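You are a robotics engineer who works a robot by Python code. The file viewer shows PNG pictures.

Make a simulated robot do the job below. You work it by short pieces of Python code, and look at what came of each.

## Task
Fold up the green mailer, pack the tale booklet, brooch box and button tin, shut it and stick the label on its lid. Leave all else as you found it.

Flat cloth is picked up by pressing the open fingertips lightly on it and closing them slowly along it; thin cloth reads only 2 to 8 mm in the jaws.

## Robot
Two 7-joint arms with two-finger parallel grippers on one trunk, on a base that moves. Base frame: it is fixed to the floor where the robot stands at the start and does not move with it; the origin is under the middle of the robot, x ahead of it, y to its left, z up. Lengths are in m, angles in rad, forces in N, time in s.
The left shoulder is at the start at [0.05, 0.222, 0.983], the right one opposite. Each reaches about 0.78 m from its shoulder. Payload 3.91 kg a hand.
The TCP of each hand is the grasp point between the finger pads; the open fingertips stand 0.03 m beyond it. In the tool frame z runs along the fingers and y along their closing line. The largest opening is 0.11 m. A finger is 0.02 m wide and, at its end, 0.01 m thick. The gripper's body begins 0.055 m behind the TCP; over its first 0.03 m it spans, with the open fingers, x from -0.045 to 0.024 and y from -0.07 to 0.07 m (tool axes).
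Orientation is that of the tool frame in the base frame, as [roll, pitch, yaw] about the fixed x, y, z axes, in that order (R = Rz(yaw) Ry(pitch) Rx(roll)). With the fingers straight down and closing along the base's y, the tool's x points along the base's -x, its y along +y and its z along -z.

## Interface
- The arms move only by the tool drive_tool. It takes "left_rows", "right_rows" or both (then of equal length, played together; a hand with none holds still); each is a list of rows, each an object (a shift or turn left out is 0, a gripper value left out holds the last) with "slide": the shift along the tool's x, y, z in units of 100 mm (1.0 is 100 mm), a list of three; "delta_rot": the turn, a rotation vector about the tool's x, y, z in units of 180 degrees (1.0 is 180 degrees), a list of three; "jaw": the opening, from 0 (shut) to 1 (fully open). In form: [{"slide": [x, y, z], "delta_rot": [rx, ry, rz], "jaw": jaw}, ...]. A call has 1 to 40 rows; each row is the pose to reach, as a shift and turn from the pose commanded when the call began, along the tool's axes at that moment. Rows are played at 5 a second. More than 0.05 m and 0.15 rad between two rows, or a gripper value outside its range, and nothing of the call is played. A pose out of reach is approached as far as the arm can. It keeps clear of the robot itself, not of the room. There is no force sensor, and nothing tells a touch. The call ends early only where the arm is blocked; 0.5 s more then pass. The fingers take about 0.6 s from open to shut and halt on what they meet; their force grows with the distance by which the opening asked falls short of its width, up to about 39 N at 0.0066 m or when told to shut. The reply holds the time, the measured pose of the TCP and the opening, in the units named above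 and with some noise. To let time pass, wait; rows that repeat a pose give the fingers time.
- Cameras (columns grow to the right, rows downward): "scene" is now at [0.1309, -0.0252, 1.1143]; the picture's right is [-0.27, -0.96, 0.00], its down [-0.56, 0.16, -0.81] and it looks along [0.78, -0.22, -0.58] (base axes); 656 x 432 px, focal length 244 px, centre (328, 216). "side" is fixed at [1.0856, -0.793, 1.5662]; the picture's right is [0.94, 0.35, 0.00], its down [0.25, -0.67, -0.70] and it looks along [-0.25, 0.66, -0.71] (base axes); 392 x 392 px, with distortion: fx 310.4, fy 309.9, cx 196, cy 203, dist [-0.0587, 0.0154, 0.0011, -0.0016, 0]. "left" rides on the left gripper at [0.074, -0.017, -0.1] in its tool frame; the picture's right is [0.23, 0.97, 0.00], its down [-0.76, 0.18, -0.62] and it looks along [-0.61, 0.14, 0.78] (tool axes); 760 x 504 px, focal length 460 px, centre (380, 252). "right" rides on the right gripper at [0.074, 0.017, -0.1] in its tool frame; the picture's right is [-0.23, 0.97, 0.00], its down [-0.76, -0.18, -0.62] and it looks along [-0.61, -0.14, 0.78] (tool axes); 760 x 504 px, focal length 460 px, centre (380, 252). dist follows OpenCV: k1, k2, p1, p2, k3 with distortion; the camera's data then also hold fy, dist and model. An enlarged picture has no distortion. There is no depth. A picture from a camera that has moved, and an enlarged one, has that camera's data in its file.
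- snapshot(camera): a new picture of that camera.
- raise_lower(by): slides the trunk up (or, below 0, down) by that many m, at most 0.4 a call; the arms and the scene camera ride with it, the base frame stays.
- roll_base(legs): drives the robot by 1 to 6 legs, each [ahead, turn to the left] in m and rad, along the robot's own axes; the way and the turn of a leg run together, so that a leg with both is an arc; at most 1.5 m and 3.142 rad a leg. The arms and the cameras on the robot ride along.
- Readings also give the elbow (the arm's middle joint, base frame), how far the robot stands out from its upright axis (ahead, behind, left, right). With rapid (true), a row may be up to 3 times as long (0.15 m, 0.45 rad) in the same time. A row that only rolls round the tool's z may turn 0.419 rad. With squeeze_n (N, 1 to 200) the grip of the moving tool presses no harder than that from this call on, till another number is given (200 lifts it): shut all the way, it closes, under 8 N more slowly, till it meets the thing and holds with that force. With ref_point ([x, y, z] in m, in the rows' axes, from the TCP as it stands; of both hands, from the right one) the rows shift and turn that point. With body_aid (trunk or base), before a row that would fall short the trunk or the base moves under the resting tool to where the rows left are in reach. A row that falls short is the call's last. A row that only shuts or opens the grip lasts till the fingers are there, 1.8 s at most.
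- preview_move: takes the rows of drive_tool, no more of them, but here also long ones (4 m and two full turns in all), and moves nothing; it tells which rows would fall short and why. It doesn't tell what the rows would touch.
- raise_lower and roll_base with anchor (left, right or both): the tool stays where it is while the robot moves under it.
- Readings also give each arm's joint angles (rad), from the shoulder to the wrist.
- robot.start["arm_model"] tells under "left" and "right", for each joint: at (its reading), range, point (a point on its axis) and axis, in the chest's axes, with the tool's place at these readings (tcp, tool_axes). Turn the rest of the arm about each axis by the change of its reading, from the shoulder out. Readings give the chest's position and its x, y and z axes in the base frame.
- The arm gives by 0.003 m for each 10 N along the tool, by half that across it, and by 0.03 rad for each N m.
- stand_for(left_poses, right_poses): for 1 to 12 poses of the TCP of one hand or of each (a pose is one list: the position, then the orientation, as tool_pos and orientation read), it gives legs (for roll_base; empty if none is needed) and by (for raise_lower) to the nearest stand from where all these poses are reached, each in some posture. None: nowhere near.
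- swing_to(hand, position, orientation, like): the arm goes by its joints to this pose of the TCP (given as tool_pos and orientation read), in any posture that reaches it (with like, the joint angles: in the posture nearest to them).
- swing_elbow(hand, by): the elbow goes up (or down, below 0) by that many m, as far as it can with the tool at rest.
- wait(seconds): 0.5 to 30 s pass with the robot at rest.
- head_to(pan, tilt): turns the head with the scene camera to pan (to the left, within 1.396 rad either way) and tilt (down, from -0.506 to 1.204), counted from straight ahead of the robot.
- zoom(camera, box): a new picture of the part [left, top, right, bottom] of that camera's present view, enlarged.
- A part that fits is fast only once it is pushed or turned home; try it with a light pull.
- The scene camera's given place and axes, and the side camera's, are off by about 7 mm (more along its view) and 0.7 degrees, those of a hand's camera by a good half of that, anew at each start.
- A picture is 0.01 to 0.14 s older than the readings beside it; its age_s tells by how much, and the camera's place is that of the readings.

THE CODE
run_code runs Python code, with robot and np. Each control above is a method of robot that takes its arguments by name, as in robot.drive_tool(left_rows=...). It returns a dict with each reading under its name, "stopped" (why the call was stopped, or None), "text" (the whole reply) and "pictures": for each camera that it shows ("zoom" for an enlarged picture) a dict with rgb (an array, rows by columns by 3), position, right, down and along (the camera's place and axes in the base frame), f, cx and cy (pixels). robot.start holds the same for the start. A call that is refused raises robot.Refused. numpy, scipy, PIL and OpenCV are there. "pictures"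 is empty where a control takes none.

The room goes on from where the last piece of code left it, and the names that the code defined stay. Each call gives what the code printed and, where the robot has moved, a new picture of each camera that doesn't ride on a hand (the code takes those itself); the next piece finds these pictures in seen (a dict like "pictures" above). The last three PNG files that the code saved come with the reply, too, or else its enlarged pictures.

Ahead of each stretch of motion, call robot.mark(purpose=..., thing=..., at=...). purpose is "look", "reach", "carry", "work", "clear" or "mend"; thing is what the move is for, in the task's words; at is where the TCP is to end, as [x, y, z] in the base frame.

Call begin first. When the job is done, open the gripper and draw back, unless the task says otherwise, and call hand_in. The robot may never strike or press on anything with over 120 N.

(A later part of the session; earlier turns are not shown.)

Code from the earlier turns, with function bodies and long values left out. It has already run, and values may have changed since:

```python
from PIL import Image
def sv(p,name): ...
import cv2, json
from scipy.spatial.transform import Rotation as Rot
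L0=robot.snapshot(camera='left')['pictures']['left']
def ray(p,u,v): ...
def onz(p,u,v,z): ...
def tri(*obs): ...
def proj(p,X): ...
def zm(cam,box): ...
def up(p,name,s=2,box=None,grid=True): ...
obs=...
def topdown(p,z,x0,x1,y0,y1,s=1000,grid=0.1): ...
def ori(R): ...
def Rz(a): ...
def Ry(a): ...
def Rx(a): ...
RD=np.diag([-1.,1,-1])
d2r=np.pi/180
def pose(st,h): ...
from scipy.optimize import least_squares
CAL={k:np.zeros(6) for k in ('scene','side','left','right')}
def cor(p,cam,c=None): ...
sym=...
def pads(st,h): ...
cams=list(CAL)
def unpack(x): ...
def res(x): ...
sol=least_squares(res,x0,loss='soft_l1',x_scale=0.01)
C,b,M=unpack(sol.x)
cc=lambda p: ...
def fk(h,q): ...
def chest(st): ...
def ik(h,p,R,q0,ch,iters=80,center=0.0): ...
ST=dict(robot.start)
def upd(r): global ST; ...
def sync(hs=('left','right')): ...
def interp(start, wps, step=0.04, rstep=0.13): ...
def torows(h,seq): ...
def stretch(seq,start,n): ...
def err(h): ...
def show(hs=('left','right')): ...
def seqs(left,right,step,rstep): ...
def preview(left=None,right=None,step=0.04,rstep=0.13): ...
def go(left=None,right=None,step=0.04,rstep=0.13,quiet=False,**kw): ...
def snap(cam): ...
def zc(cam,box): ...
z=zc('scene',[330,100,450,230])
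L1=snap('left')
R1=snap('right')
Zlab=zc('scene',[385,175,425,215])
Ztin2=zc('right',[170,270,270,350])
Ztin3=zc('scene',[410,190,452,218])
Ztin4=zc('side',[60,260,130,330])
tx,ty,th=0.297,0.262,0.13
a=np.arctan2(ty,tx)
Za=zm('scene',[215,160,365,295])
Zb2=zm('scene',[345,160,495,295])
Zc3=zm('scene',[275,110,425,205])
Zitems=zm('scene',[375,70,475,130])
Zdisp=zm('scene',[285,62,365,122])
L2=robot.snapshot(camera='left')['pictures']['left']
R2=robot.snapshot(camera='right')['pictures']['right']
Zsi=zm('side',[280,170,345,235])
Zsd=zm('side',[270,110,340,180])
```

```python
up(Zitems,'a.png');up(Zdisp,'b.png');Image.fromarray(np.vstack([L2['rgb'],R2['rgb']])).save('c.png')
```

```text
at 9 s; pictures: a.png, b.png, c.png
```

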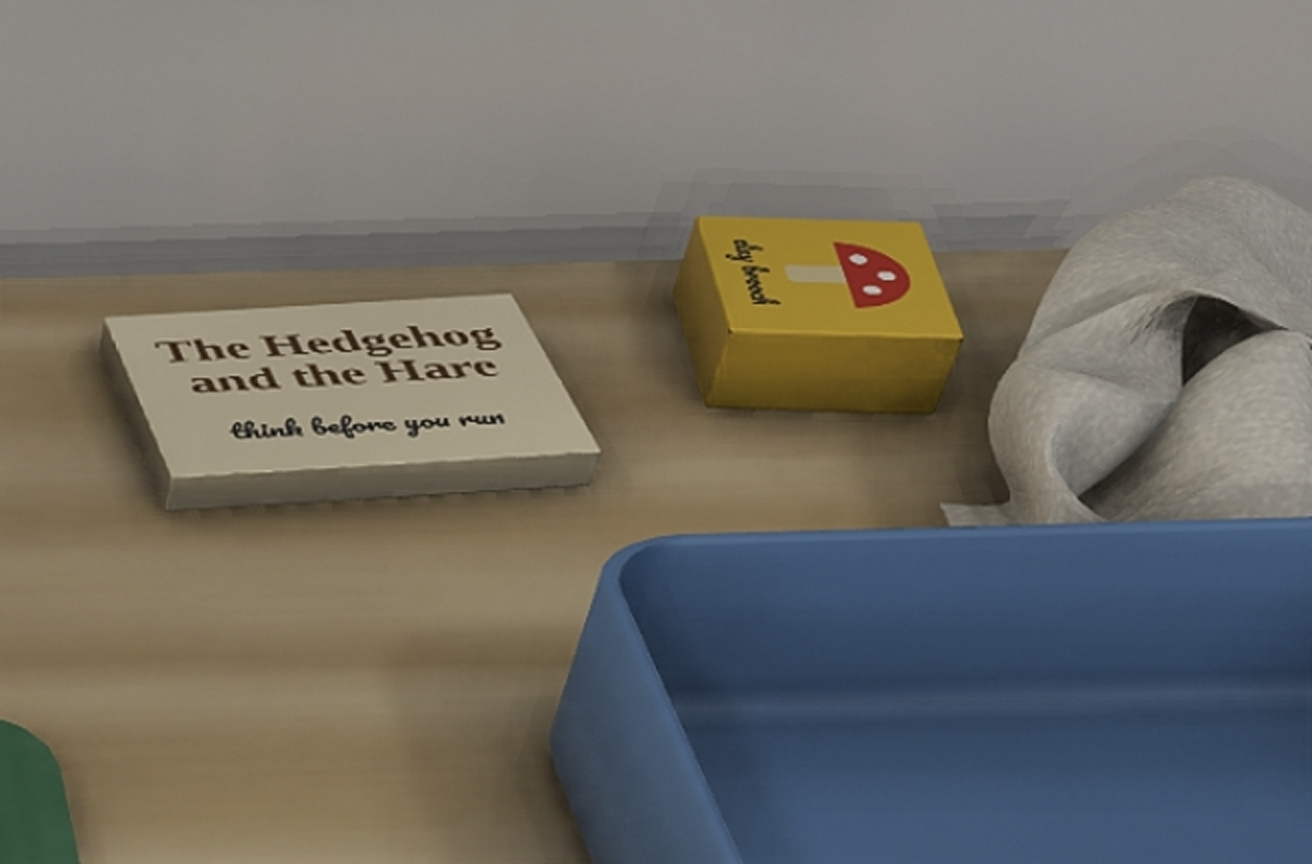

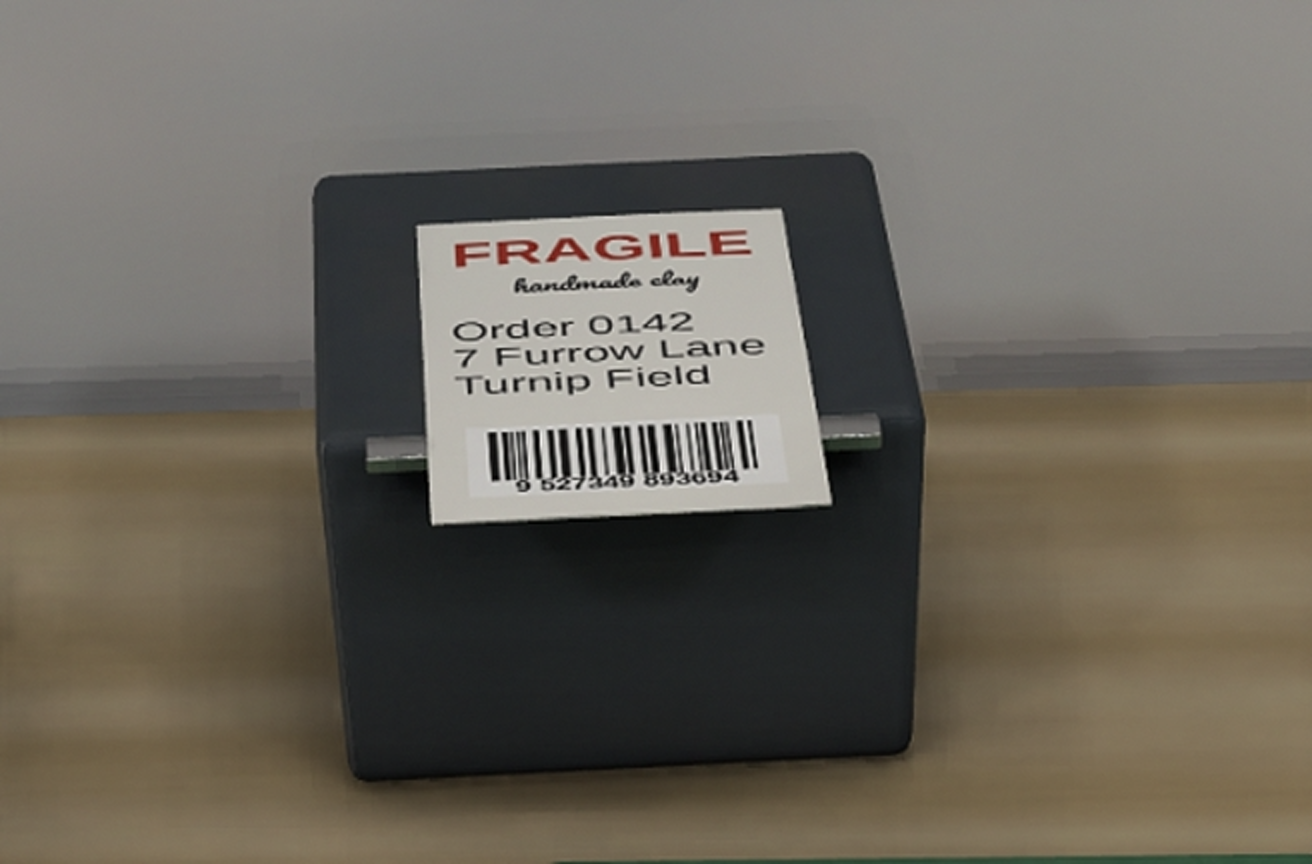

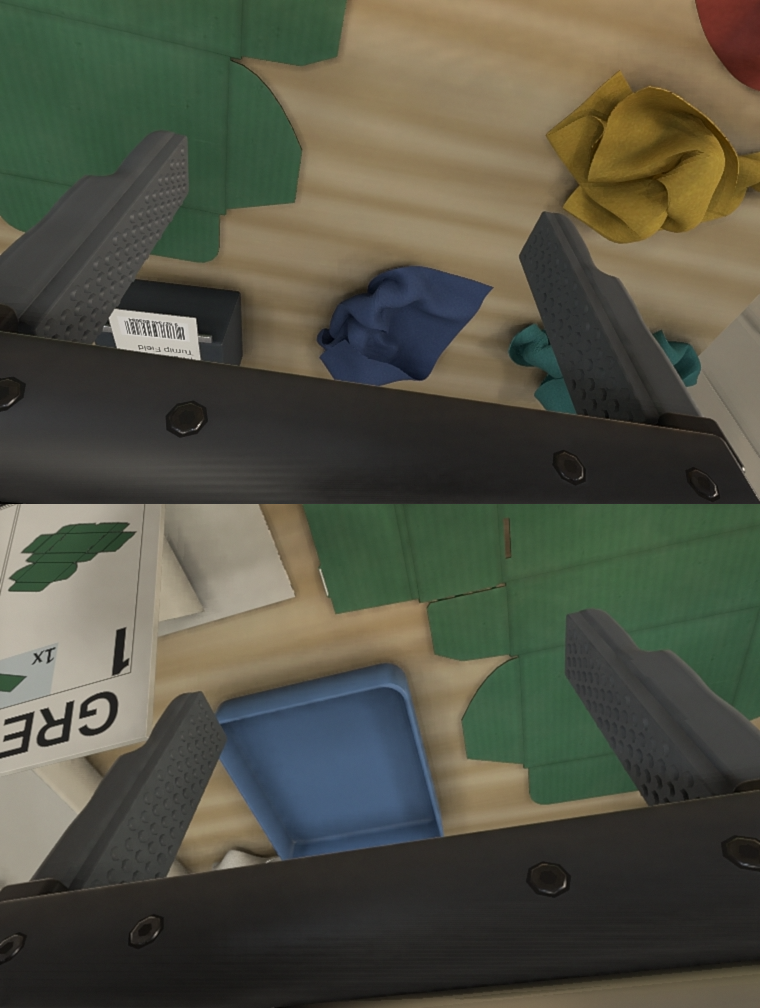

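```python
L1r=dict(L1);L1r.update({k:np.array(v) for k,v in L0.items() if k in('right','down','along')})
# undo the correction already applied to L1
def uncor(p,cam):
    c=CAL[cam];B2=np.stack([p['right'],p['down'],p['along']],1);B=B2@Rot.from_rotvec(c[:3]).as_matrix().T
    q=dict(p);q['position']=p['position']-B@c[3:];q['right'],q['down'],q['along']=B.T;return q
L1r=uncor(L1,'left')
Ztin2r=uncor(Ztin2,'right');Ztin3r=uncor(Ztin3,'scene');Ztin4r=uncor(Ztin4,'side')
sym.update({'BL_top':('Bt',1),'BLear_a':('Be1',1),'BLear_c':('Be2',1),'dustR_root':('Dr',-1),'tuck_rootL':('Tr',1),'tuck_rootR':('Tr',-1)})
add={'FR_top':[(Zb2,658,817),(L1r,646,221)],'FL_top':[(Za,679,823),(L1r,1192,282)],
'FRear_tipmid':[(Zb2,891,752),(L1r,472,243)],'FRear_ch':[(Zb2,815,798),(L1r,533,219)],'FLear_tipmid':[(Za,441,763),(L1r,1331,340)],'FLear_ch':[(Za,522,806),(L1r,1287,304)],
'SR_F_top':[(Zb2,854,589),(L1r,469,355)],'SR_B_top':[(Zb2,731,211),(L1r,491,600),(R2,2*422,2*98)],'SL_F_top':[(Za,451,598),(L1r,1286,437)],'SL_B_top':[(Za,520,219)],
'IR_F_end':[(Zb2,1095,566)],'IR_B_end':[(Zb2,949,222),(L1r,345,580),(R2,2*334,2*110)],'IL_F_end':[(Za,212,579),(L1r,1428,465)],'IL_B_end':[(Za,307,237)],
'BR_top':[(Zb2,492,75),(Zc3,1044,555)],'BL_top':[(Za,737,80),(Zc3,242,563)],'lidR_f':[(Zc3,948,235),(R2,2*523,2*264)],'lidL_f':[(Zc3,291,241),(L2,2*226,2*214)],
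'dustR_a':[(Zc3,1157,288),(R2,2*468,2*255)],'dustR_b':[(Zc3,1189,402),(R2,2*461,2*216)],'dustL_a':[(Zc3,93,299),(L2,2*296,2*203)],'dustL_b':[(Zc3,77,414),(L2,2*302,2*150)],
'dustL_root':[(Zc3,290,255)],'dustR_root':[(Zc3,951,248)],'tuck_rootL':[(Zc3,309,240)],'tuck_rootR':[(Zc3,930,235)],
'BRear_a':[(Zb2,684,104),(L1r,506,666),(R2,2*436,2*151)],'BRear_c':[(Zb2,612,82)],'BLear_a':[(Za,552,114),(L2,2*337,2*58)],'BLear_c':[(Za,620,90),(L2,2*303,2*66)]}
for k,l in add.items(): obs.setdefault(k,[]).extend(l)
keys=sorted({v[0] for v in sym.values()})
x0=np.zeros(28+2*len(keys));x0[:28]=sol.x[:28]
for i,k in enumerate(keys): x0[28+2*i:30+2*i]=M.get(k,[0.29,0.1])
sol=least_squares(res,x0,loss='soft_l1',x_scale=0.01)
C,b,M=unpack(sol.x);print(sol.cost,len(sol.fun));print(C);print(b,np.degrees(b[3]))
print({k:M[k].round(4).tolist() for k in keys})
for k in cams: CAL[k]=C[k].copy()
I=cc(Zitems);S=cc(Zsi)
print('booklet',[tri((I,a/2,b_/2),(S,c,d)) for a,b_,c,d in [(106,318,237,83),(511,294,257,198),(599,451,131,184),(174,479,119,70)]])
print('brooch',[tri((I,a/2,b_/2),(S,c,d)) for a,b_,c,d in [(698,216,295,245),(920,223,291,316),(962,338,187,291),(729,331,196,223)]])
I=cc(Zdisp);S=cc(Zsd)
print('label',[tri((I,a/2,b_/2),(S,c,d)) for a,b_,c,d in [(416,225,231,129),(781,208,239,187),(832,504,82,171),(432,524,80,116)]])
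print('disp',[onz(I,a/2,b_/2,b[2]-.003) for a,b_ in [(355,780),(910,753)]])
```

```text
57.774982055113014 307
{'scene': array([-0.0039, -0.0088,  0.0064, -0.0006,  0.0026, -0.0098]), 'side': array([-0.0047,  0.0003, -0.0117,  0.0076, -0.002 , -0.0019]), 'left': array([-0.0007,  0.0034, -0.0026,  0.0006, -0.006 ,  0.0024]), 'right': array([ 0.0014,  0.0002, -0.0042, -0.0016,  0.0022,  0.0059])}
[0.7011 0.2625 0.7818 0.1182] 6.773965760831646
{'Bb': [0.076, 0.1134], 'Be0': [0.0802, 0.1824], 'Be1': [0.1286, 0.1823], 'Be2': [0.141, 0.1582], 'Bt': [0.1447, 0.113], 'Da': [0.2625, 0.1667], 'Db': [0.2092, 0.1664], 'Dr': [0.2835, 0.1055], 'Fb': [-0.076, 0.1132], 'Fe1': [-0.127, 0.1821], 'Fe2': [-0.1398, 0.1569], 'Ft': [-0.1447, 0.1127], 'IB': [0.0686, 0.2629], 'IF': [-0.0681, 0.2623], 'Lf': [0.2907, 0.1054], 'Lh': [0.1477, 0.1049], 'SB': [0.0753, 0.1871], 'SF': [-0.0753, 0.1873], 'Te': [0.3557, 0.0778], 'Tr': [0.2905, 0.0997], 'Ts': [0.3404, 0.0991], 's1': [-0.0547, 0.1069], 's2': [-0.0242, 0.1064], 's3': [0.0238, 0.1067], 's4': [0.0541, 0.1061]}
booklet [(array([1.2265, 0.1911, 0.7885]), [0.0004, 0.0004]), (array([1.2479, 0.0889, 0.7883]), [0.0001, 0.0001]), (array([1.1755, 0.074 , 0.788 ]), [0.0003, 0.0003]), (array([1.1539, 0.176 , 0.7883]), [0.0004, 0.0004])]
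brooch [(array([1.2692, 0.0438, 0.7998]), [0.0006, 0.0006]), (array([ 1.2718, -0.0119,  0.7989]), [0.0001, 0.0001]), (array([ 1.2155, -0.0133,  0.7987]), [0.0004, 0.0004]), (array([1.214 , 0.0424, 0.7989]), [0.0002, 0.0002])]
label [(array([1.154 , 0.425 , 0.8559]), [0.0006, 0.0006]), (array([1.1685, 0.35  , 0.8552]), [0.0, 0.0]), (array([1.0565, 0.3289, 0.8542]), [0.0002, 0.0002]), (array([1.0423, 0.4036, 0.8542]), [0.0002, 0.0002])]
disp [array([1.0744, 0.4308, 0.7788]), array([1.0959, 0.3143, 0.7788])]
at 9 s; pictures: none, as the robot has not moved
```

```python
ZT=b[2]   # top of the flat card
BOX=np.array([b[0],b[1],b[3]])
def W(u,v=None,w=None,B=None):
    B=BOX if B is None else B
    X=np.array(u,float) if v is None else np.array([u,v,w],float)
    return X@Rz(B[2]).T+[B[0],B[1],ZT]
def Wi(X,B=None):
    B=BOX if B is None else B
    return (np.array(X)-[B[0],B[1],ZT])@Rz(B[2])
for nm,p,pts in (('L',Za,[(689,595),(718,220),(455,587),(435,586),(518,229),(499,230),(216,530),(236,460),(272,330),(289,272),(705,535),(720,535),(722,333),(736,333),(463,616),(476,605),(694,603),(679,816),(1044,821),(1122,821),(1081,783),(757,78),(757,74),(700,57),(660,27)]),('R',Zb2,[(613,588),(534,214),(853,578),(869,577),(736,219),(752,219),(576,529),(589,529)])):
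    print(nm,[Wi(onz(cc(p),u/2,v/2,ZT))[:2].round(4).tolist() for u,v in pts])
print([Wi(onz(cc(Zc3),u/2,v/2,ZT))[:2].round(4).tolist() for u,v in [(269,555),(235,550),(200,538),(165,516),(135,490),(105,455),(77,414),(314,160),(325,138),(350,125),(385,121),(600,560),(600,751),(600,238)]])
```

```text
L [[-0.0749, 0.1151], [0.0745, 0.1159], [-0.0716, 0.187], [-0.0712, 0.1932], [0.0711, 0.1875], [0.0707, 0.1943], [-0.0511, 0.2655], [-0.0253, 0.2655], [0.0269, 0.2659], [0.0523, 0.2657], [-0.0542, 0.1117], [-0.0542, 0.107], [0.024, 0.1113], [0.024, 0.1065], [-0.0814, 0.183], [-0.0777, 0.1796], [-0.0776, 0.1134], [-0.1432, 0.1128], [-0.1452, 0.0111], [-0.1454, -0.0105], [-0.1344, 0.0001], [0.1461, 0.1055], [0.1483, 0.1056], [0.158, 0.1284], [0.1751, 0.1455]]
R [[-0.0744, -0.1145], [0.0745, -0.1167], [-0.0716, -0.1879], [-0.0713, -0.1928], [0.0714, -0.1881], [0.0713, -0.1938], [-0.0539, -0.1072], [-0.054, -0.1112]]
[[0.1483, 0.1057], [0.1504, 0.1154], [0.1554, 0.1257], [0.1645, 0.1364], [0.1754, 0.146], [0.1905, 0.1562], [0.2086, 0.1663], [0.3337, 0.1], [0.3459, 0.0967], [0.3531, 0.0885], [0.3552, 0.0767], [0.145, 0.0121], [0.0745, 0.0149], [0.2904, 0.0064]]
at 9 s; pictures: none, as the robot has not moved
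```

```python
TH=0.0025
def mir(poly): return [(u,-v) for u,v in poly]
earF=[(-0.0777,0.113),(-0.0777,0.1796),(-0.0814,0.1825),(-0.128,0.1825),(-0.1405,0.1575),(-0.143,0.113)]
earB=[(-u,v) for u,v in earF]
sideP=[(-0.0753,0.1157),(-0.0753,0.1875),(0.0753,0.1875),(0.0753,0.1157)]
brP=[(-0.0713,0.1875),(-0.0713,0.1935),(0.0713,0.1935),(0.0713,0.1875)]
inP=[(-0.0713,0.1935),(-0.0683,0.2626),(-0.053,0.2626),(-0.0517,0.2657),(-0.026,0.2657),(-0.025,0.2626),(0.025,0.2626),(0.026,0.2657),(0.0517,0.2657),(0.053,0.2626),(0.0683,0.2626),(0.0713,0.1935)]
dustP=[(0.1483,0.1055),(0.1504,0.1154),(0.1554,0.1257),(0.1645,0.1364),(0.1754,0.146),(0.1905,0.1562),(0.209,0.1665),(0.2625,0.1667),(0.2835,0.1055)]
# name: parent, hinge point (u,v), axis, polygon
PAN={'base':(None,None,None,[(-0.075,-0.1157),(-0.075,0.1157),(0.075,0.1157),(0.075,-0.1157)]),
'F':('base',(-0.075,0),(0,1,0),[(-0.075,-0.113),(-0.145,-0.113),(-0.145,-0.011),(-0.1345,0),(-0.145,0.011),(-0.145,0.113),(-0.075,0.113)]),
'B':('base',(0.075,0),(0,-1,0),[(0.075,-0.113),(0.145,-0.113),(0.145,0.113),(0.075,0.113)]),
'lid':('B',(0.145,0),(0,-1,0),[(0.145,-0.1055),(0.2905,-0.1055),(0.2905,0.1055),(0.145,0.1055)]),
'tuck':('lid',(0.2905,0),(0,-1,0),[(0.2905,-0.1),(0.334,-0.1),(0.346,-0.0967),(0.353,-0.0885),(0.3552,-0.077),(0.3552,0.077),(0.353,0.0885),(0.346,0.0967),(0.334,0.1),(0.2905,0.1)])}
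for s,nm in ((1,'L'),(-1,'R')):
    f=(lambda P:P) if s>0 else mir
    PAN['eF'+nm]=('F',(0,s*0.113),(s,0,0),f(earF));PAN['eB'+nm]=('B',(0,s*0.113),(s,0,0),f(earB))
    PAN['S'+nm]=('base',(0,s*0.1157),(s,0,0),f(sideP));PAN['br'+nm]=('S'+nm,(0,s*0.1875),(s,0,0),f(brP));PAN['I'+nm]=('br'+nm,(0,s*0.1935),(s,0,0),f(inP))
    PAN['D'+nm]=('lid',(0,s*0.1055),(s,0,0),f(dustP))
ANG={k:0.0 for k in PAN if k!='base'}
def ptf(name,A):
    if name=='base': return np.eye(3),np.zeros(3)
    par,hp,ax,_=PAN[name];R,t=ptf(par,A);hp=np.array([hp[0],hp[1],-TH/2]);Ri=Rot.from_rotvec(np.array(ax,float)*A[name]*d2r).as_matrix()
    return R@Ri,R@(hp-Ri@hp)+t
def PP(name,u,v,w=0,A=None):
    R,t=ptf(name,{**ANG,**(A or {})});return R@np.array([u,v,w])+t
def polys(A=None,B=None,w=-TH/2):
    A={**ANG,**(A or {})};o={}
    for k in PAN:
        R,t=ptf(k,A);o[k]=W(np.array([[u,v,w] for u,v in PAN[k][3]])@R.T+t,B=B)
    return o
def overlay(p,name,s=2,A=None,B=None,only=None,extra=None):
    im=cv2.resize(p['rgb'],None,fx=s,fy=s,interpolation=cv2.INTER_CUBIC).copy()
    for k,P in polys(A,B).items():
        if only and k not in only: continue
        if ((P-p['position'])@p['along']).min()<0.01: continue
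        uv=(proj(p,P)*s*16).round().astype(np.int32);cv2.polylines(im,[uv],True,(255,60,60),1,cv2.LINE_AA,4)
    if extra is not None:
        for u,v in proj(p,extra)*s: cv2.circle(im,(int(u),int(v)),3,(255,255,0),1)
    Image.fromarray(im).save(name)
# hand as boxes in the tool frame
def handboxes(h,w):
    s=-1 if h=='left' else 1;bx={}
    for sg,n in ((1,'+'),(-1,'-')):
        for nm,(z0,z1,th) in {'tip':(0.005,0.03,0.0105),'fin':(-0.055,0.005,0.016)}.items():
            y=sorted([sg*w/2,sg*(w/2+th)]);bx[nm+n]=((-0.0105,0.0105),y,(z0,z1))
    bx['rail']=((-0.026,0.026),(-max(0.062,w/2+0.016),max(0.062,w/2+0.016)),(-0.075,-0.055))
    bx['body']=((-0.03,0.03),(-0.064,0.064),(-0.115,-0.075));bx['block']=((-0.046,-0.02),(-0.022,0.022),(-0.11,-0.06))
    bx['cam']=((0.03,0.105),(s*0.017-0.024,s*0.017+0.024),(-0.135,-0.088));bx['wrist']=((-0.045,0.045),(-0.045,0.045),(-0.235,-0.115))
    return {k:np.array(v) for k,v in bx.items()}
def boxdist(P,bb):
    d=np.maximum(bb[:,0]-P,P-bb[:,1]);return np.linalg.norm(np.maximum(d,0),axis=1)+np.minimum(d.max(1),0)
def handpts(h,p,R,w):
    o=[]
    for k,bb in handboxes(h,w).items():
        g=[np.linspace(a,b_,max(2,int((b_-a)/0.008)+2)) for a,b_ in bb];G=np.stack(np.meshgrid(*g),-1).reshape(-1,3)
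        o.append(G[boxdist(G,bb)>-1e-6])
    return np.vstack(o)@R.T+p
from matplotlib.path import Path as MPath
PS={}
for k in PAN:
    P=np.array(PAN[k][3]);g=np.stack(np.meshgrid(np.arange(P[:,0].min(),P[:,0].max(),0.005),np.arange(P[:,1].min(),P[:,1].max(),0.005)),-1).reshape(-1,2)
    e=np.vstack([np.linspace(P[i],P[(i+1)%len(P)],max(2,int(np.linalg.norm(P[i]-P[(i+1)%len(P)])/0.002))) for i in range(len(P))])
    q=np.vstack([g[MPath(P).contains_points(g)],e]);PS[k]=np.c_[q,np.full(len(q),-TH/2)]
def clear(h,p,R,j,A=None,lim=0.008,skip=()):
    A={**ANG,**(A or {})};o=[];bx=handboxes(h,j*0.11)
    for k in PAN:
        if k in skip: continue
        Rk,t=ptf(k,A);Q=(W(PS[k]@Rk.T+t)-p)@R
        for n,bb in bx.items():
            d=boxdist(Q,bb).min()-TH/2
            if d<lim: o.append((k,n,round(d*1000,1)))
    return o
def hh(a,b_):
    Q=(handpts('left',a[0],a[1],a[2]*0.11)-b_[0])@b_[1]
    return min((round(boxdist(Q,bb).min()*1000,1),n) for n,bb in handboxes('right',b_[2]*0.11).items())
overlay(cc(Za),'a.png')
```

```text
Traceback (most recent call last):
  File "code20", line 60, in <module>
    from matplotlib.path import Path as MPath
ModuleNotFoundError: No module named 'matplotlib'
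at 9 s; pictures: none, as the robot has not moved
```

```python
PS={}
for k in PAN:
    P=np.array(PAN[k][3]);g=np.stack(np.meshgrid(np.arange(P[:,0].min(),P[:,0].max(),0.005),np.arange(P[:,1].min(),P[:,1].max(),0.005)),-1).reshape(-1,2)
    e=np.vstack([np.linspace(P[i],P[(i+1)%len(P)],max(2,int(np.linalg.norm(P[i]-P[(i+1)%len(P)])/0.002))) for i in range(len(P))])
    ins=np.array([cv2.pointPolygonTest((P*1000).astype(np.float32),(float(x*1000),float(y*1000)),False)>0 for x,y in g])
    q=np.vstack([g[ins],e]);PS[k]=np.c_[q,np.full(len(q),-TH/2)]
def clear(h,p,R,j,A=None,lim=0.008,skip=()):
    A={**ANG,**(A or {})};o=[];bx=handboxes(h,j*0.11)
    for k in PAN:
        if k in skip: continue
        Rk,t=ptf(k,A);Q=(W(PS[k]@Rk.T+t)-p)@R
        for n,bb in bx.items():
            d=boxdist(Q,bb).min()-TH/2
            if d<lim: o.append((k,n,round(float(d*1000),1)))
    return o
def hh(a,b_):
    Q=(handpts('left',a[0],a[1],a[2]*0.11)-b_[0])@b_[1]
    return min((round(float(boxdist(Q,bb).min()*1000),1),n) for n,bb in handboxes('right',b_[2]*0.11).items())
def TR(cam=180,lean=0,towards=0,B=None):
    # fingers down; camera side at heading cam (deg, box frame); the hand leans by lean toward heading towards
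    B=BOX if B is None else B
    ax=np.array([-np.sin(towards*d2r),np.cos(towards*d2r),0])
    return Rz(B[2])@Rot.from_rotvec(ax*lean*d2r).as_matrix()@Rz((cam-180)*d2r)@RD
def at(X,R,j,off=(0,0,0.03),n=1):
    # pose whose tool point off lies at world point X
    return (np.array(X)-R@np.array(off),R,j,n)
overlay(cc(Za),'a.png')
Rh=TR(180)
wr=[at(W(0.0,-0.09,0.2),Rh,0.95),at(W(0.0,-0.04,0.05),Rh,0.9),at(W(0.0,-0.04,0.006),Rh,0.9)]
B1=BOX+np.r_[-0.066*np.array([0.9893,0.1461])+0.06*np.array([-0.1461,0.9893]),0]
print(B1)
preview(right=wr+[at(W(0.0,-0.04,0.0,B=B1),Rh,0.9)])
Rl=TR(90)
preview(left=[at(W(-0.16,0.085,0.06,B=B1),Rl,1,(0,-0.055,0.03)),at(W(-0.147,0.085,-0.006,B=B1),Rl,1,(0,-0.055,0.03))])
```

```text
[0.6271 0.3122 0.1182]
13 rows: every row is in reach
15 rows: every row is in reach
at 9 s; pictures: scene, side, a.png
```

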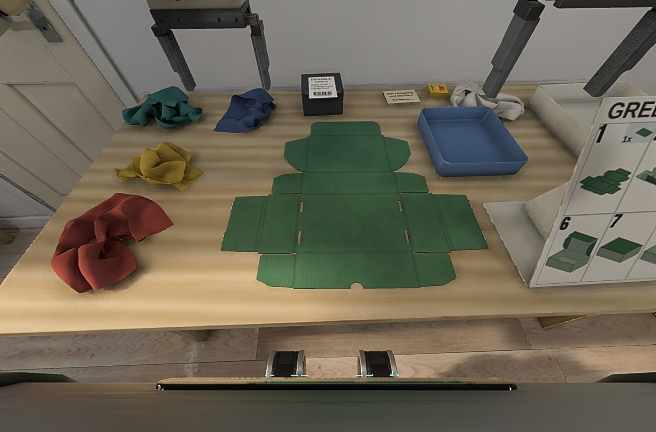

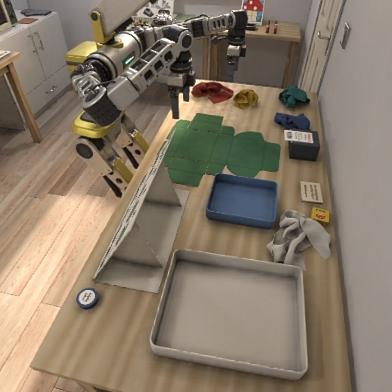

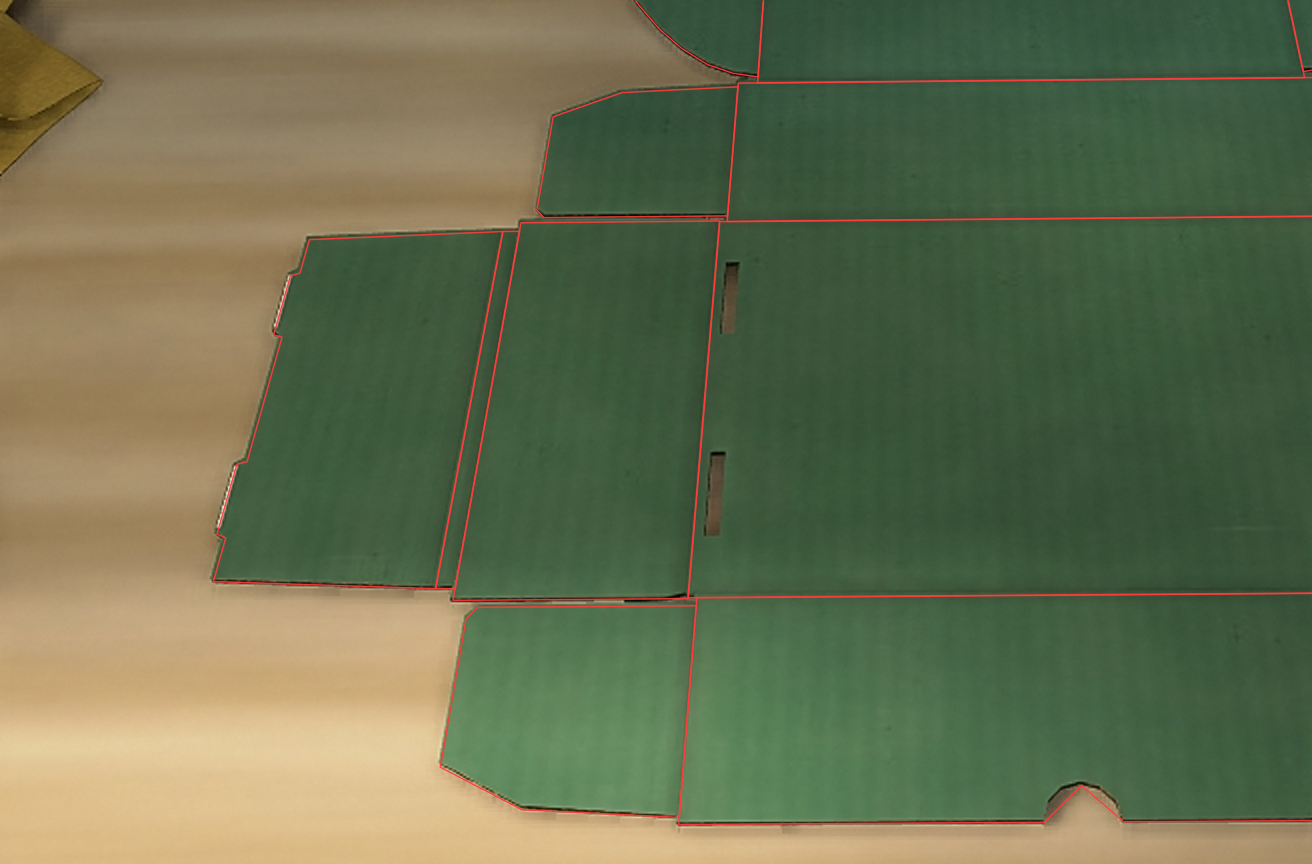

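```python
robot.mark(purpose='reach',thing='green mailer',at=wr[-1][0].tolist())
wl=[at(W(-0.13,0.13,0.09,B=B1),Rl,1,(0,-0.055,0.03))]
S,n=seqs(wl,wr,0.04,0.13);print(min(hh(a,b_) for a,b_ in zip(S['left'],S['right'])))
go(left=wl,right=wr)
R3=snap('right');overlay(R3,'a.png')
```

```text
(135.2, 'body')
left pos [0.537  0.431  0.9032] err mm [-0.2 -1.4  1.4] deg [ 0.2 -0.2  0.3] w 0.1098 q [ 1.44  0.83 -1.5   2.5   1.49 -1.63  0.1 ] elbow [0.508 0.716 1.075]
right pos [0.7058 0.2219 0.8176] err mm [-0.  -0.8 -0.2] deg [-0.  -0.1  0.2] w 0.0998 q [ 1.44  0.52 -1.74  1.83 -1.75  1.38 -1.82] elbow [ 0.65  -0.051  1.067]
at 13 s; pictures: scene, side, a.png
```

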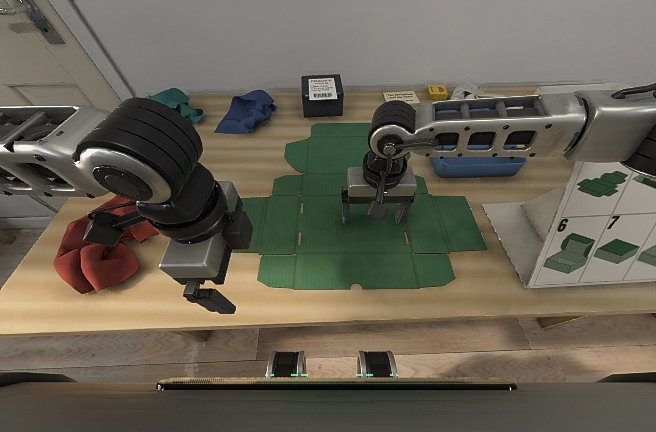

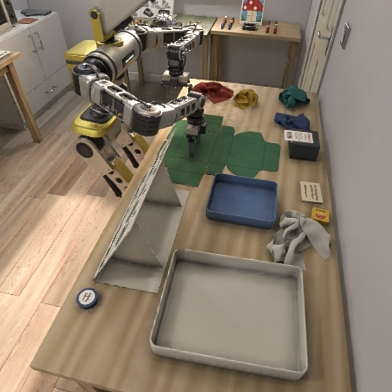

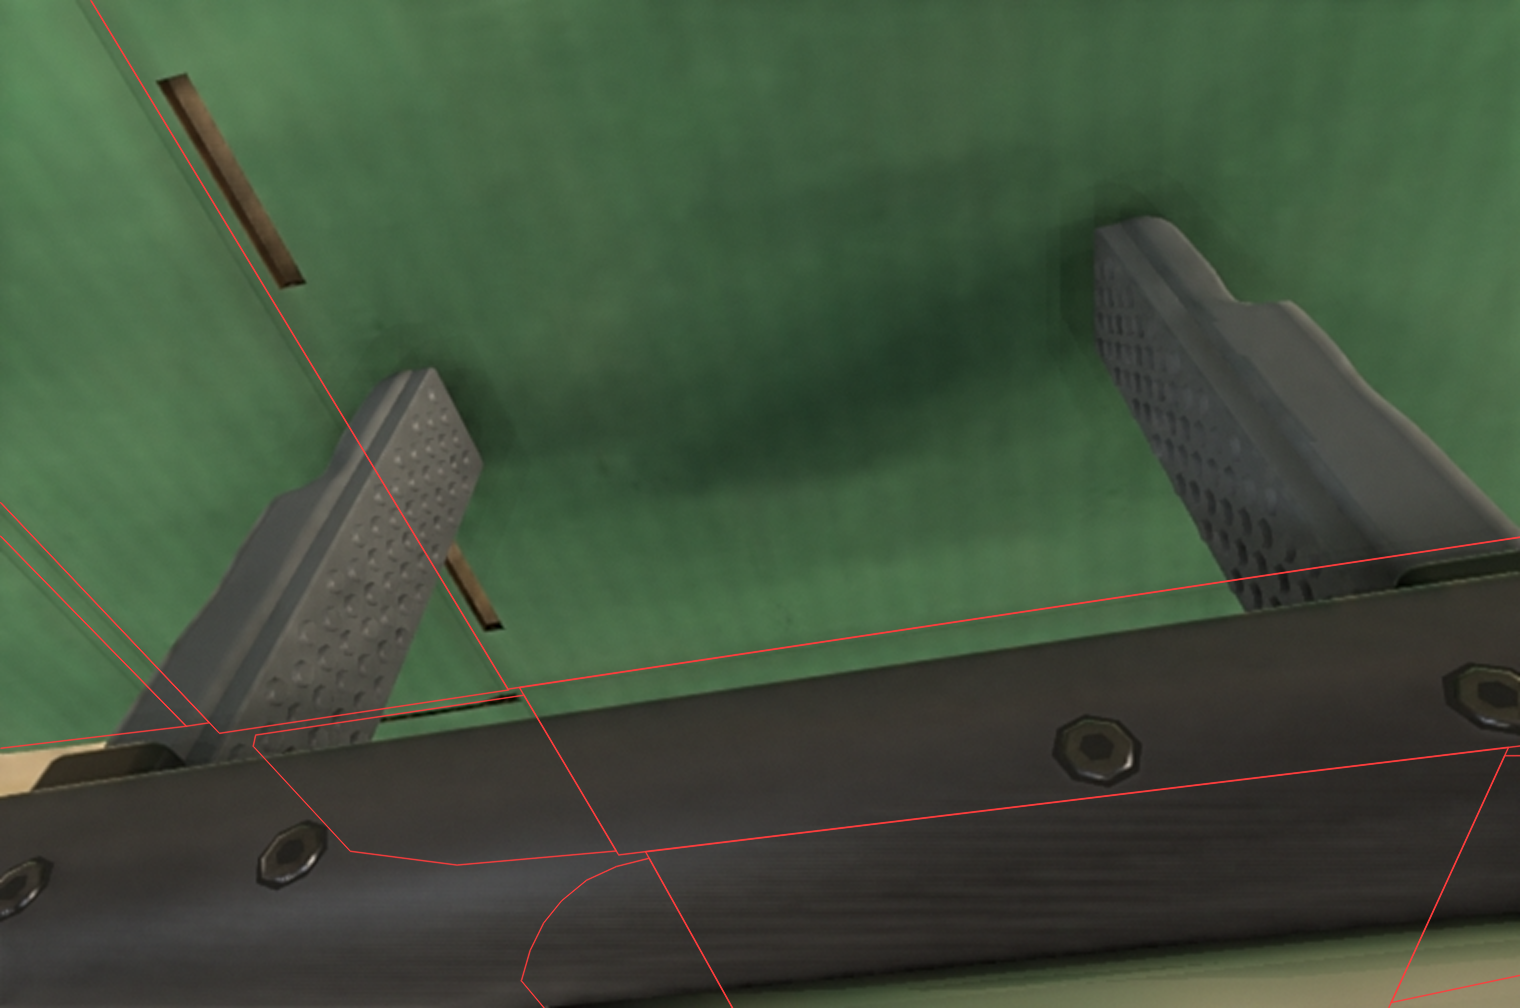

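```python
robot.mark(purpose='work',thing='green mailer',at=at(W(0.0,-0.04,-0.002),Rh,0.9)[0].tolist())
go(right=[at(W(0.0,-0.04,-0.002),Rh,None,n=3)])
print(Wi(pose(ST,'right')[0]))
```

```text
right pos [0.707  0.2221 0.8128] err mm [ 1.2 -0.6  3. ] deg [ 0.1 -0.2  0.2] w 0.0994 q [ 1.43  0.52 -1.74  1.82 -1.76  1.37 -1.82] elbow [ 0.65  -0.057  1.065]
[ 0.0011 -0.0408  0.031 ]
at 13 s; pictures: scene, side
```

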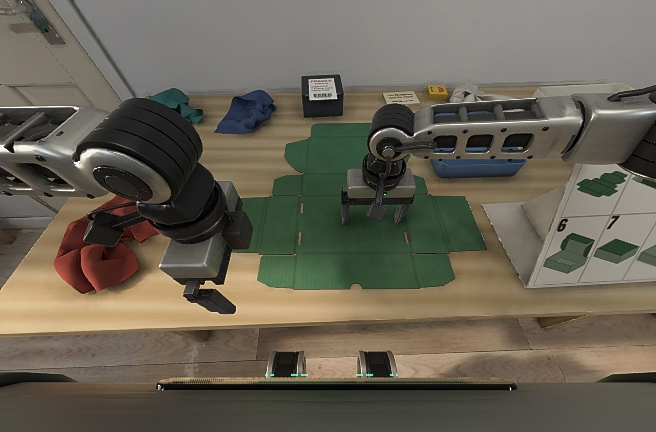

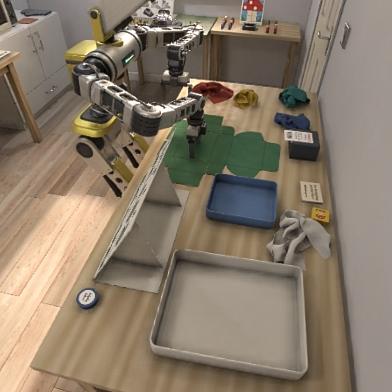

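```python
ZT=0.783
tgt=at(W(0.0,-0.04,-0.003,B=B1),Rh,None,n=7)
robot.mark(purpose='work',thing='green mailer',at=tgt[0].tolist())
go(right=[tgt])
C4=snap('scene');overlay(C4,'a.png',B=B1)
R4=snap('right');overlay(R4,'b.png',B=B1,s=1)
L4=snap('left');overlay(L4,'c.png',B=B1)
```

```text
right pos [0.6327 0.272  0.8136] err mm [ 0.9 -0.5  3.6] deg [ 0.  -0.1  0.1] w 0.0995 q [ 1.4   0.37 -1.75  1.96 -1.82  1.41 -1.52] elbow [ 0.661 -0.011  1.052]
at 15 s; pictures: scene, side, a.png, b.png, c.png
```

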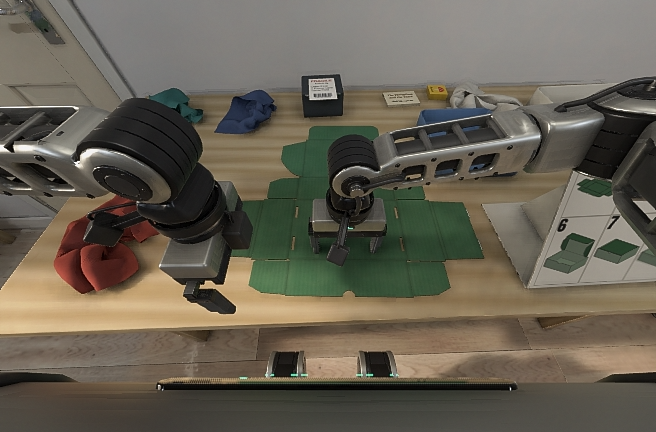

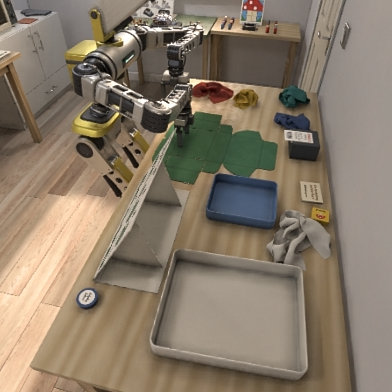

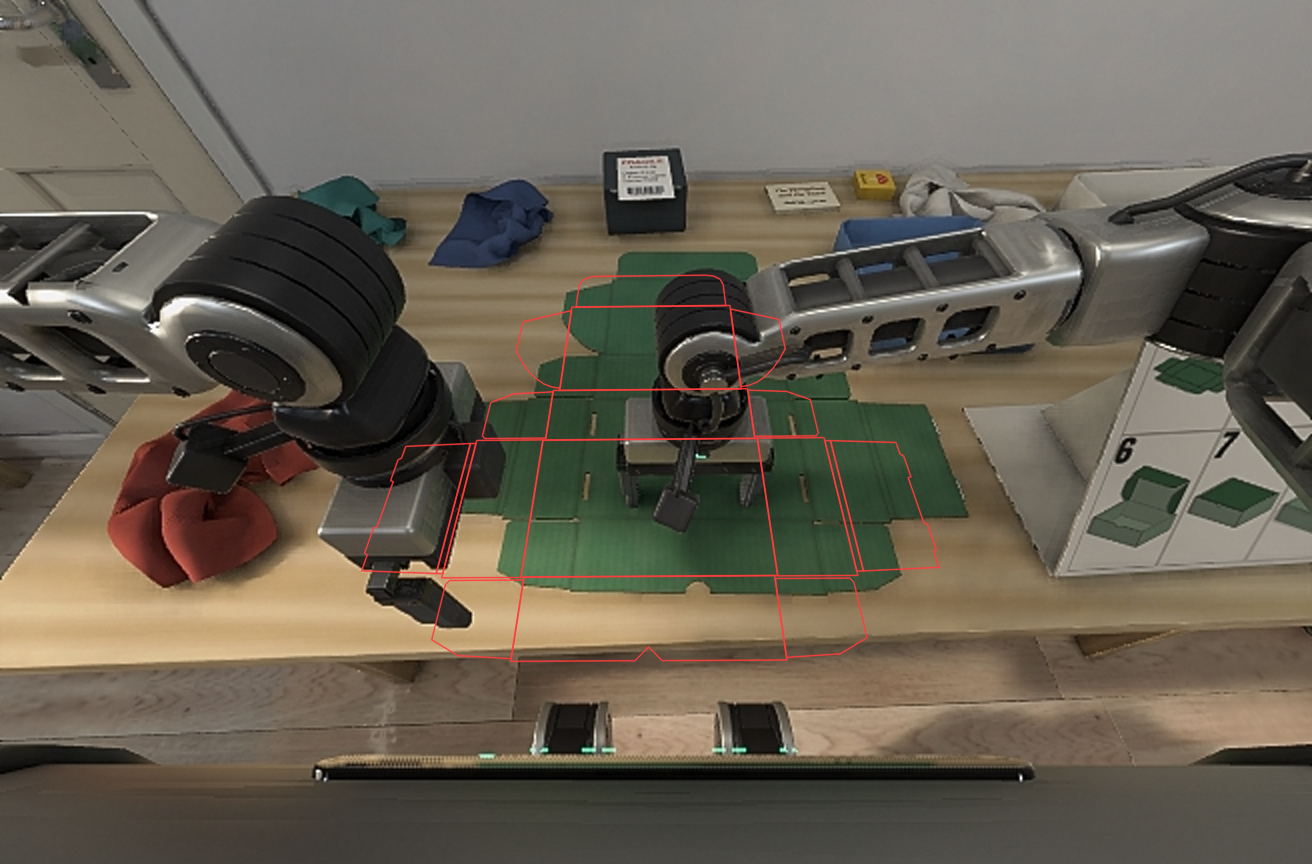

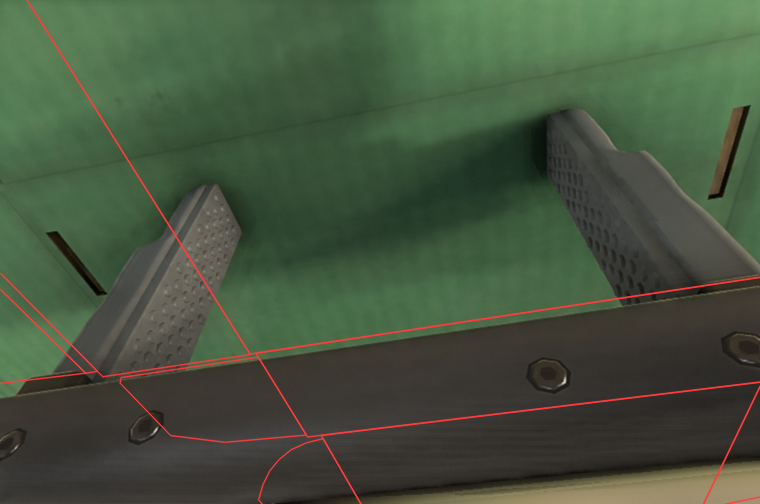

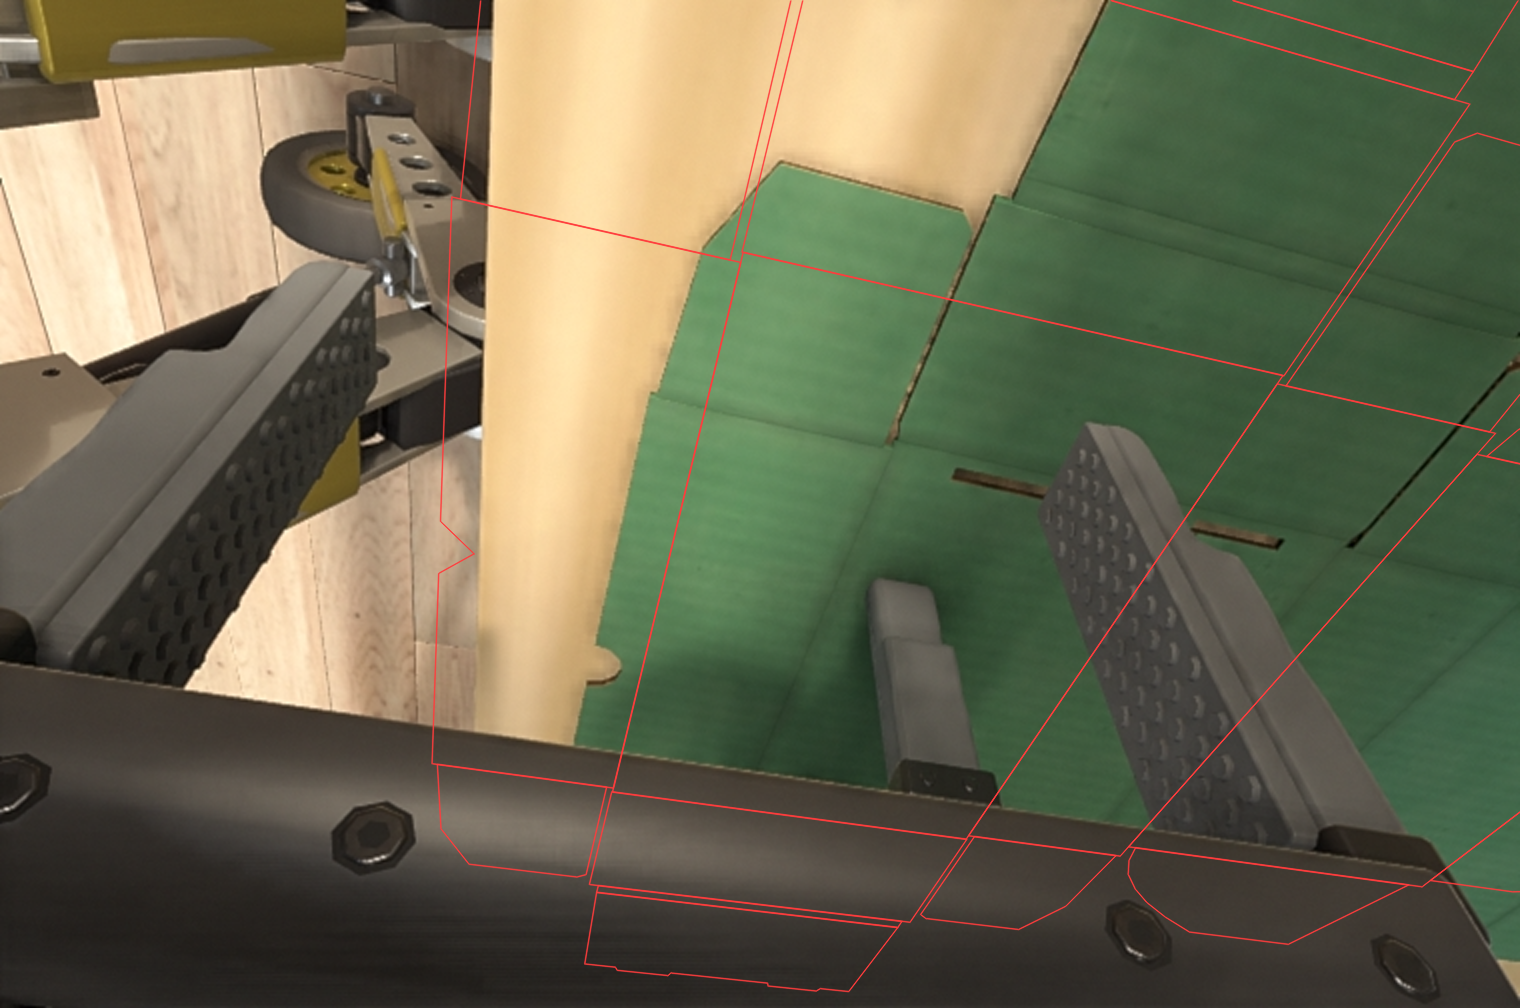

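```python
from scipy.ndimage import map_coordinates
def maps(p):
    im=cv2.GaussianBlur(p['rgb'],(0,0),0.6).astype(np.float32)+1
    r,g,bl=im[...,0],im[...,1],im[...,2]
    gr=(g-r)/(g+r)           # green: >0.1 ; wood: <-0.04
    return gr,(r-bl)/(r+bl),im.mean(2)
def edgepts(names,step=0.006):
    o=[]
    for k in names:
        P=np.array(PAN[k][3]);area=np.sum(P[:,0]*np.roll(P[:,1],-1)-np.roll(P[:,0],-1)*P[:,1])
        for i in range(len(P)):
            a,c=P[i],P[(i+1)%len(P)];L=np.linalg.norm(c-a)
            if L<0.012 or (k=='F' and abs(a[1])<0.02 and abs(c[1])<0.02): continue
            t=(c-a)/L;nrm=np.array([t[1],-t[0]])*np.sign(area)
            for s in np.arange(0.004,L-0.003,step): o.append((k,a+t*s,t,nrm))
    return o
def autofit(pics,free=('x','y','yaw'),names=None,rng=(0.012,0.005,0.003),commit=True,B0=None):
    global BOX
    E=edgepts(names or list(PAN));MP=[maps(p) for p in pics]
    B=(BOX if B0 is None else B0).copy();A=dict(ANG)
    def setp(x):
        B2=B.copy();A2=dict(A)
        for n,v in zip(free,x):
            if n in('x','y','yaw'): B2[('x','y','yaw').index(n)]+=v
            else: A2[n]+=v/d2r
        return B2,A2
    def pts(B2,A2,items,ws):
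        T={k:ptf(k,A2) for k in {e[0] for e in items}}
        return W(np.array([T[e[0]][0]@np.r_[e[1],w]+T[e[0]][1] for e,w in zip(items,ws)]),B=B2)
    for rg in rng:
        data=[]
        for p,(gr,wd,br) in zip(pics,MP):
            T={k:ptf(k,A) for k in PAN};cam=Wi(p['position'],B)
            ws=[0.0 if (cam-T[e[0]][1])@T[e[0]][0][:,2]>0 else -TH for e in E]
            X=pts(B,A,E,ws);Xt=pts(B,A,[(e[0],e[1]+e[2]*0.002) for e in E],ws);Xn=pts(B,A,[(e[0],e[1]+e[3]*0.002) for e in E],ws)
            uv,ut,un=proj(p,X),proj(p,Xt),proj(p,Xn);dep=(X-p['position'])@p['along'];it=[];tg=[];nn=[];sc=[];wk=[]
            for i,e in enumerate(E):
                if dep[i]<0.03: continue
                t=ut[i]-uv[i];t/=np.linalg.norm(t)+1e-9;n=np.array([t[1],-t[0]]);n*=np.sign(n@(un[i]-uv[i])+1e-12)
                ppm=p['f']/dep[i];L=max(rg*ppm,3);s=np.arange(-L-3,L+3,0.25);q=uv[i]+s[:,None]*n
                if q.min()<1 or q[:,0].max()>gr.shape[1]-2 or q[:,1].max()>gr.shape[0]-2: continue
                g=map_coordinates(gr,[q[:,1],q[:,0]],order=1);c=np.where((g[:-1]>0.05)&(g[1:]<=0.05))[0]
                c=[j for j in c if abs(s[j])<=L]
                if not c: continue
                j=min(c,key=lambda j:abs(s[j]));k2=np.clip(j+int(4*max(2.5,0.0035*ppm)),0,len(s)-1);k1=max(0,j-10)
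                if g[k1]<0.1 or g[k2]>-0.035 or wd[int(q[k2,1]),int(q[k2,0])]<0.12: continue
                it.append(e);tg.append(q[j]);nn.append(n);sc.append(1/ppm);wk.append(ws[i])
            if it: data.append((p,it,np.array(tg),np.array(nn),np.array(sc),wk))
        def f(x):
            B2,A2=setp(x)
            return np.concatenate([((proj(p,pts(B2,A2,it,wk))-tg)*nn).sum(1)*sc*1000 for p,it,tg,nn,sc,wk in data]+[np.array(x)*1.0])
        s=least_squares(f,np.zeros(len(free)),loss='cauchy',f_scale=max(0.7,rg*200),x_scale=0.01);B,A=setp(s.x)
    print('n',[len(d[1]) for d in data],'med mm',np.median(np.abs(s.fun)).round(2),'B',B,'deg',round(B[2]/d2r,2),{k:round(A[k],1) for k in free if k in A})
    if commit: BOX=B;ANG.update(A)
    return B,A
Bg=BOX+[-0.018,0.013,0]
autofit([C4],B0=Bg,commit=False);autofit([L4],B0=Bg,commit=False)
Z4=zc('scene',[230,190,490,310]);autofit([Z4],B0=Bg,commit=False)
Zs4=zc('side',[160,105,285,200]);autofit([Zs4],B0=Bg,commit=False)
autofit([Z4,L4],B0=Bg);overlay(Z4,'a.png');overlay(L4,'b.png');overlay(R4,'c.png')
```

```text
n [215] med mm 0.99 B [0.6877 0.2744 0.0963] deg 5.52 {}
n [57] med mm 0.2 B [0.6846 0.2722 0.0994] deg 5.69 {}
n [154] med mm 0.24 B [0.6865 0.2733 0.0992] deg 5.68 {}
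n [203] med mm 0.44 B [0.6857 0.2698 0.1007] deg 5.77 {}
n [154, 50] med mm 0.48 B [0.6863 0.2731 0.1006] deg 5.76 {}
at 15 s; pictures: a.png, b.png, c.png
```

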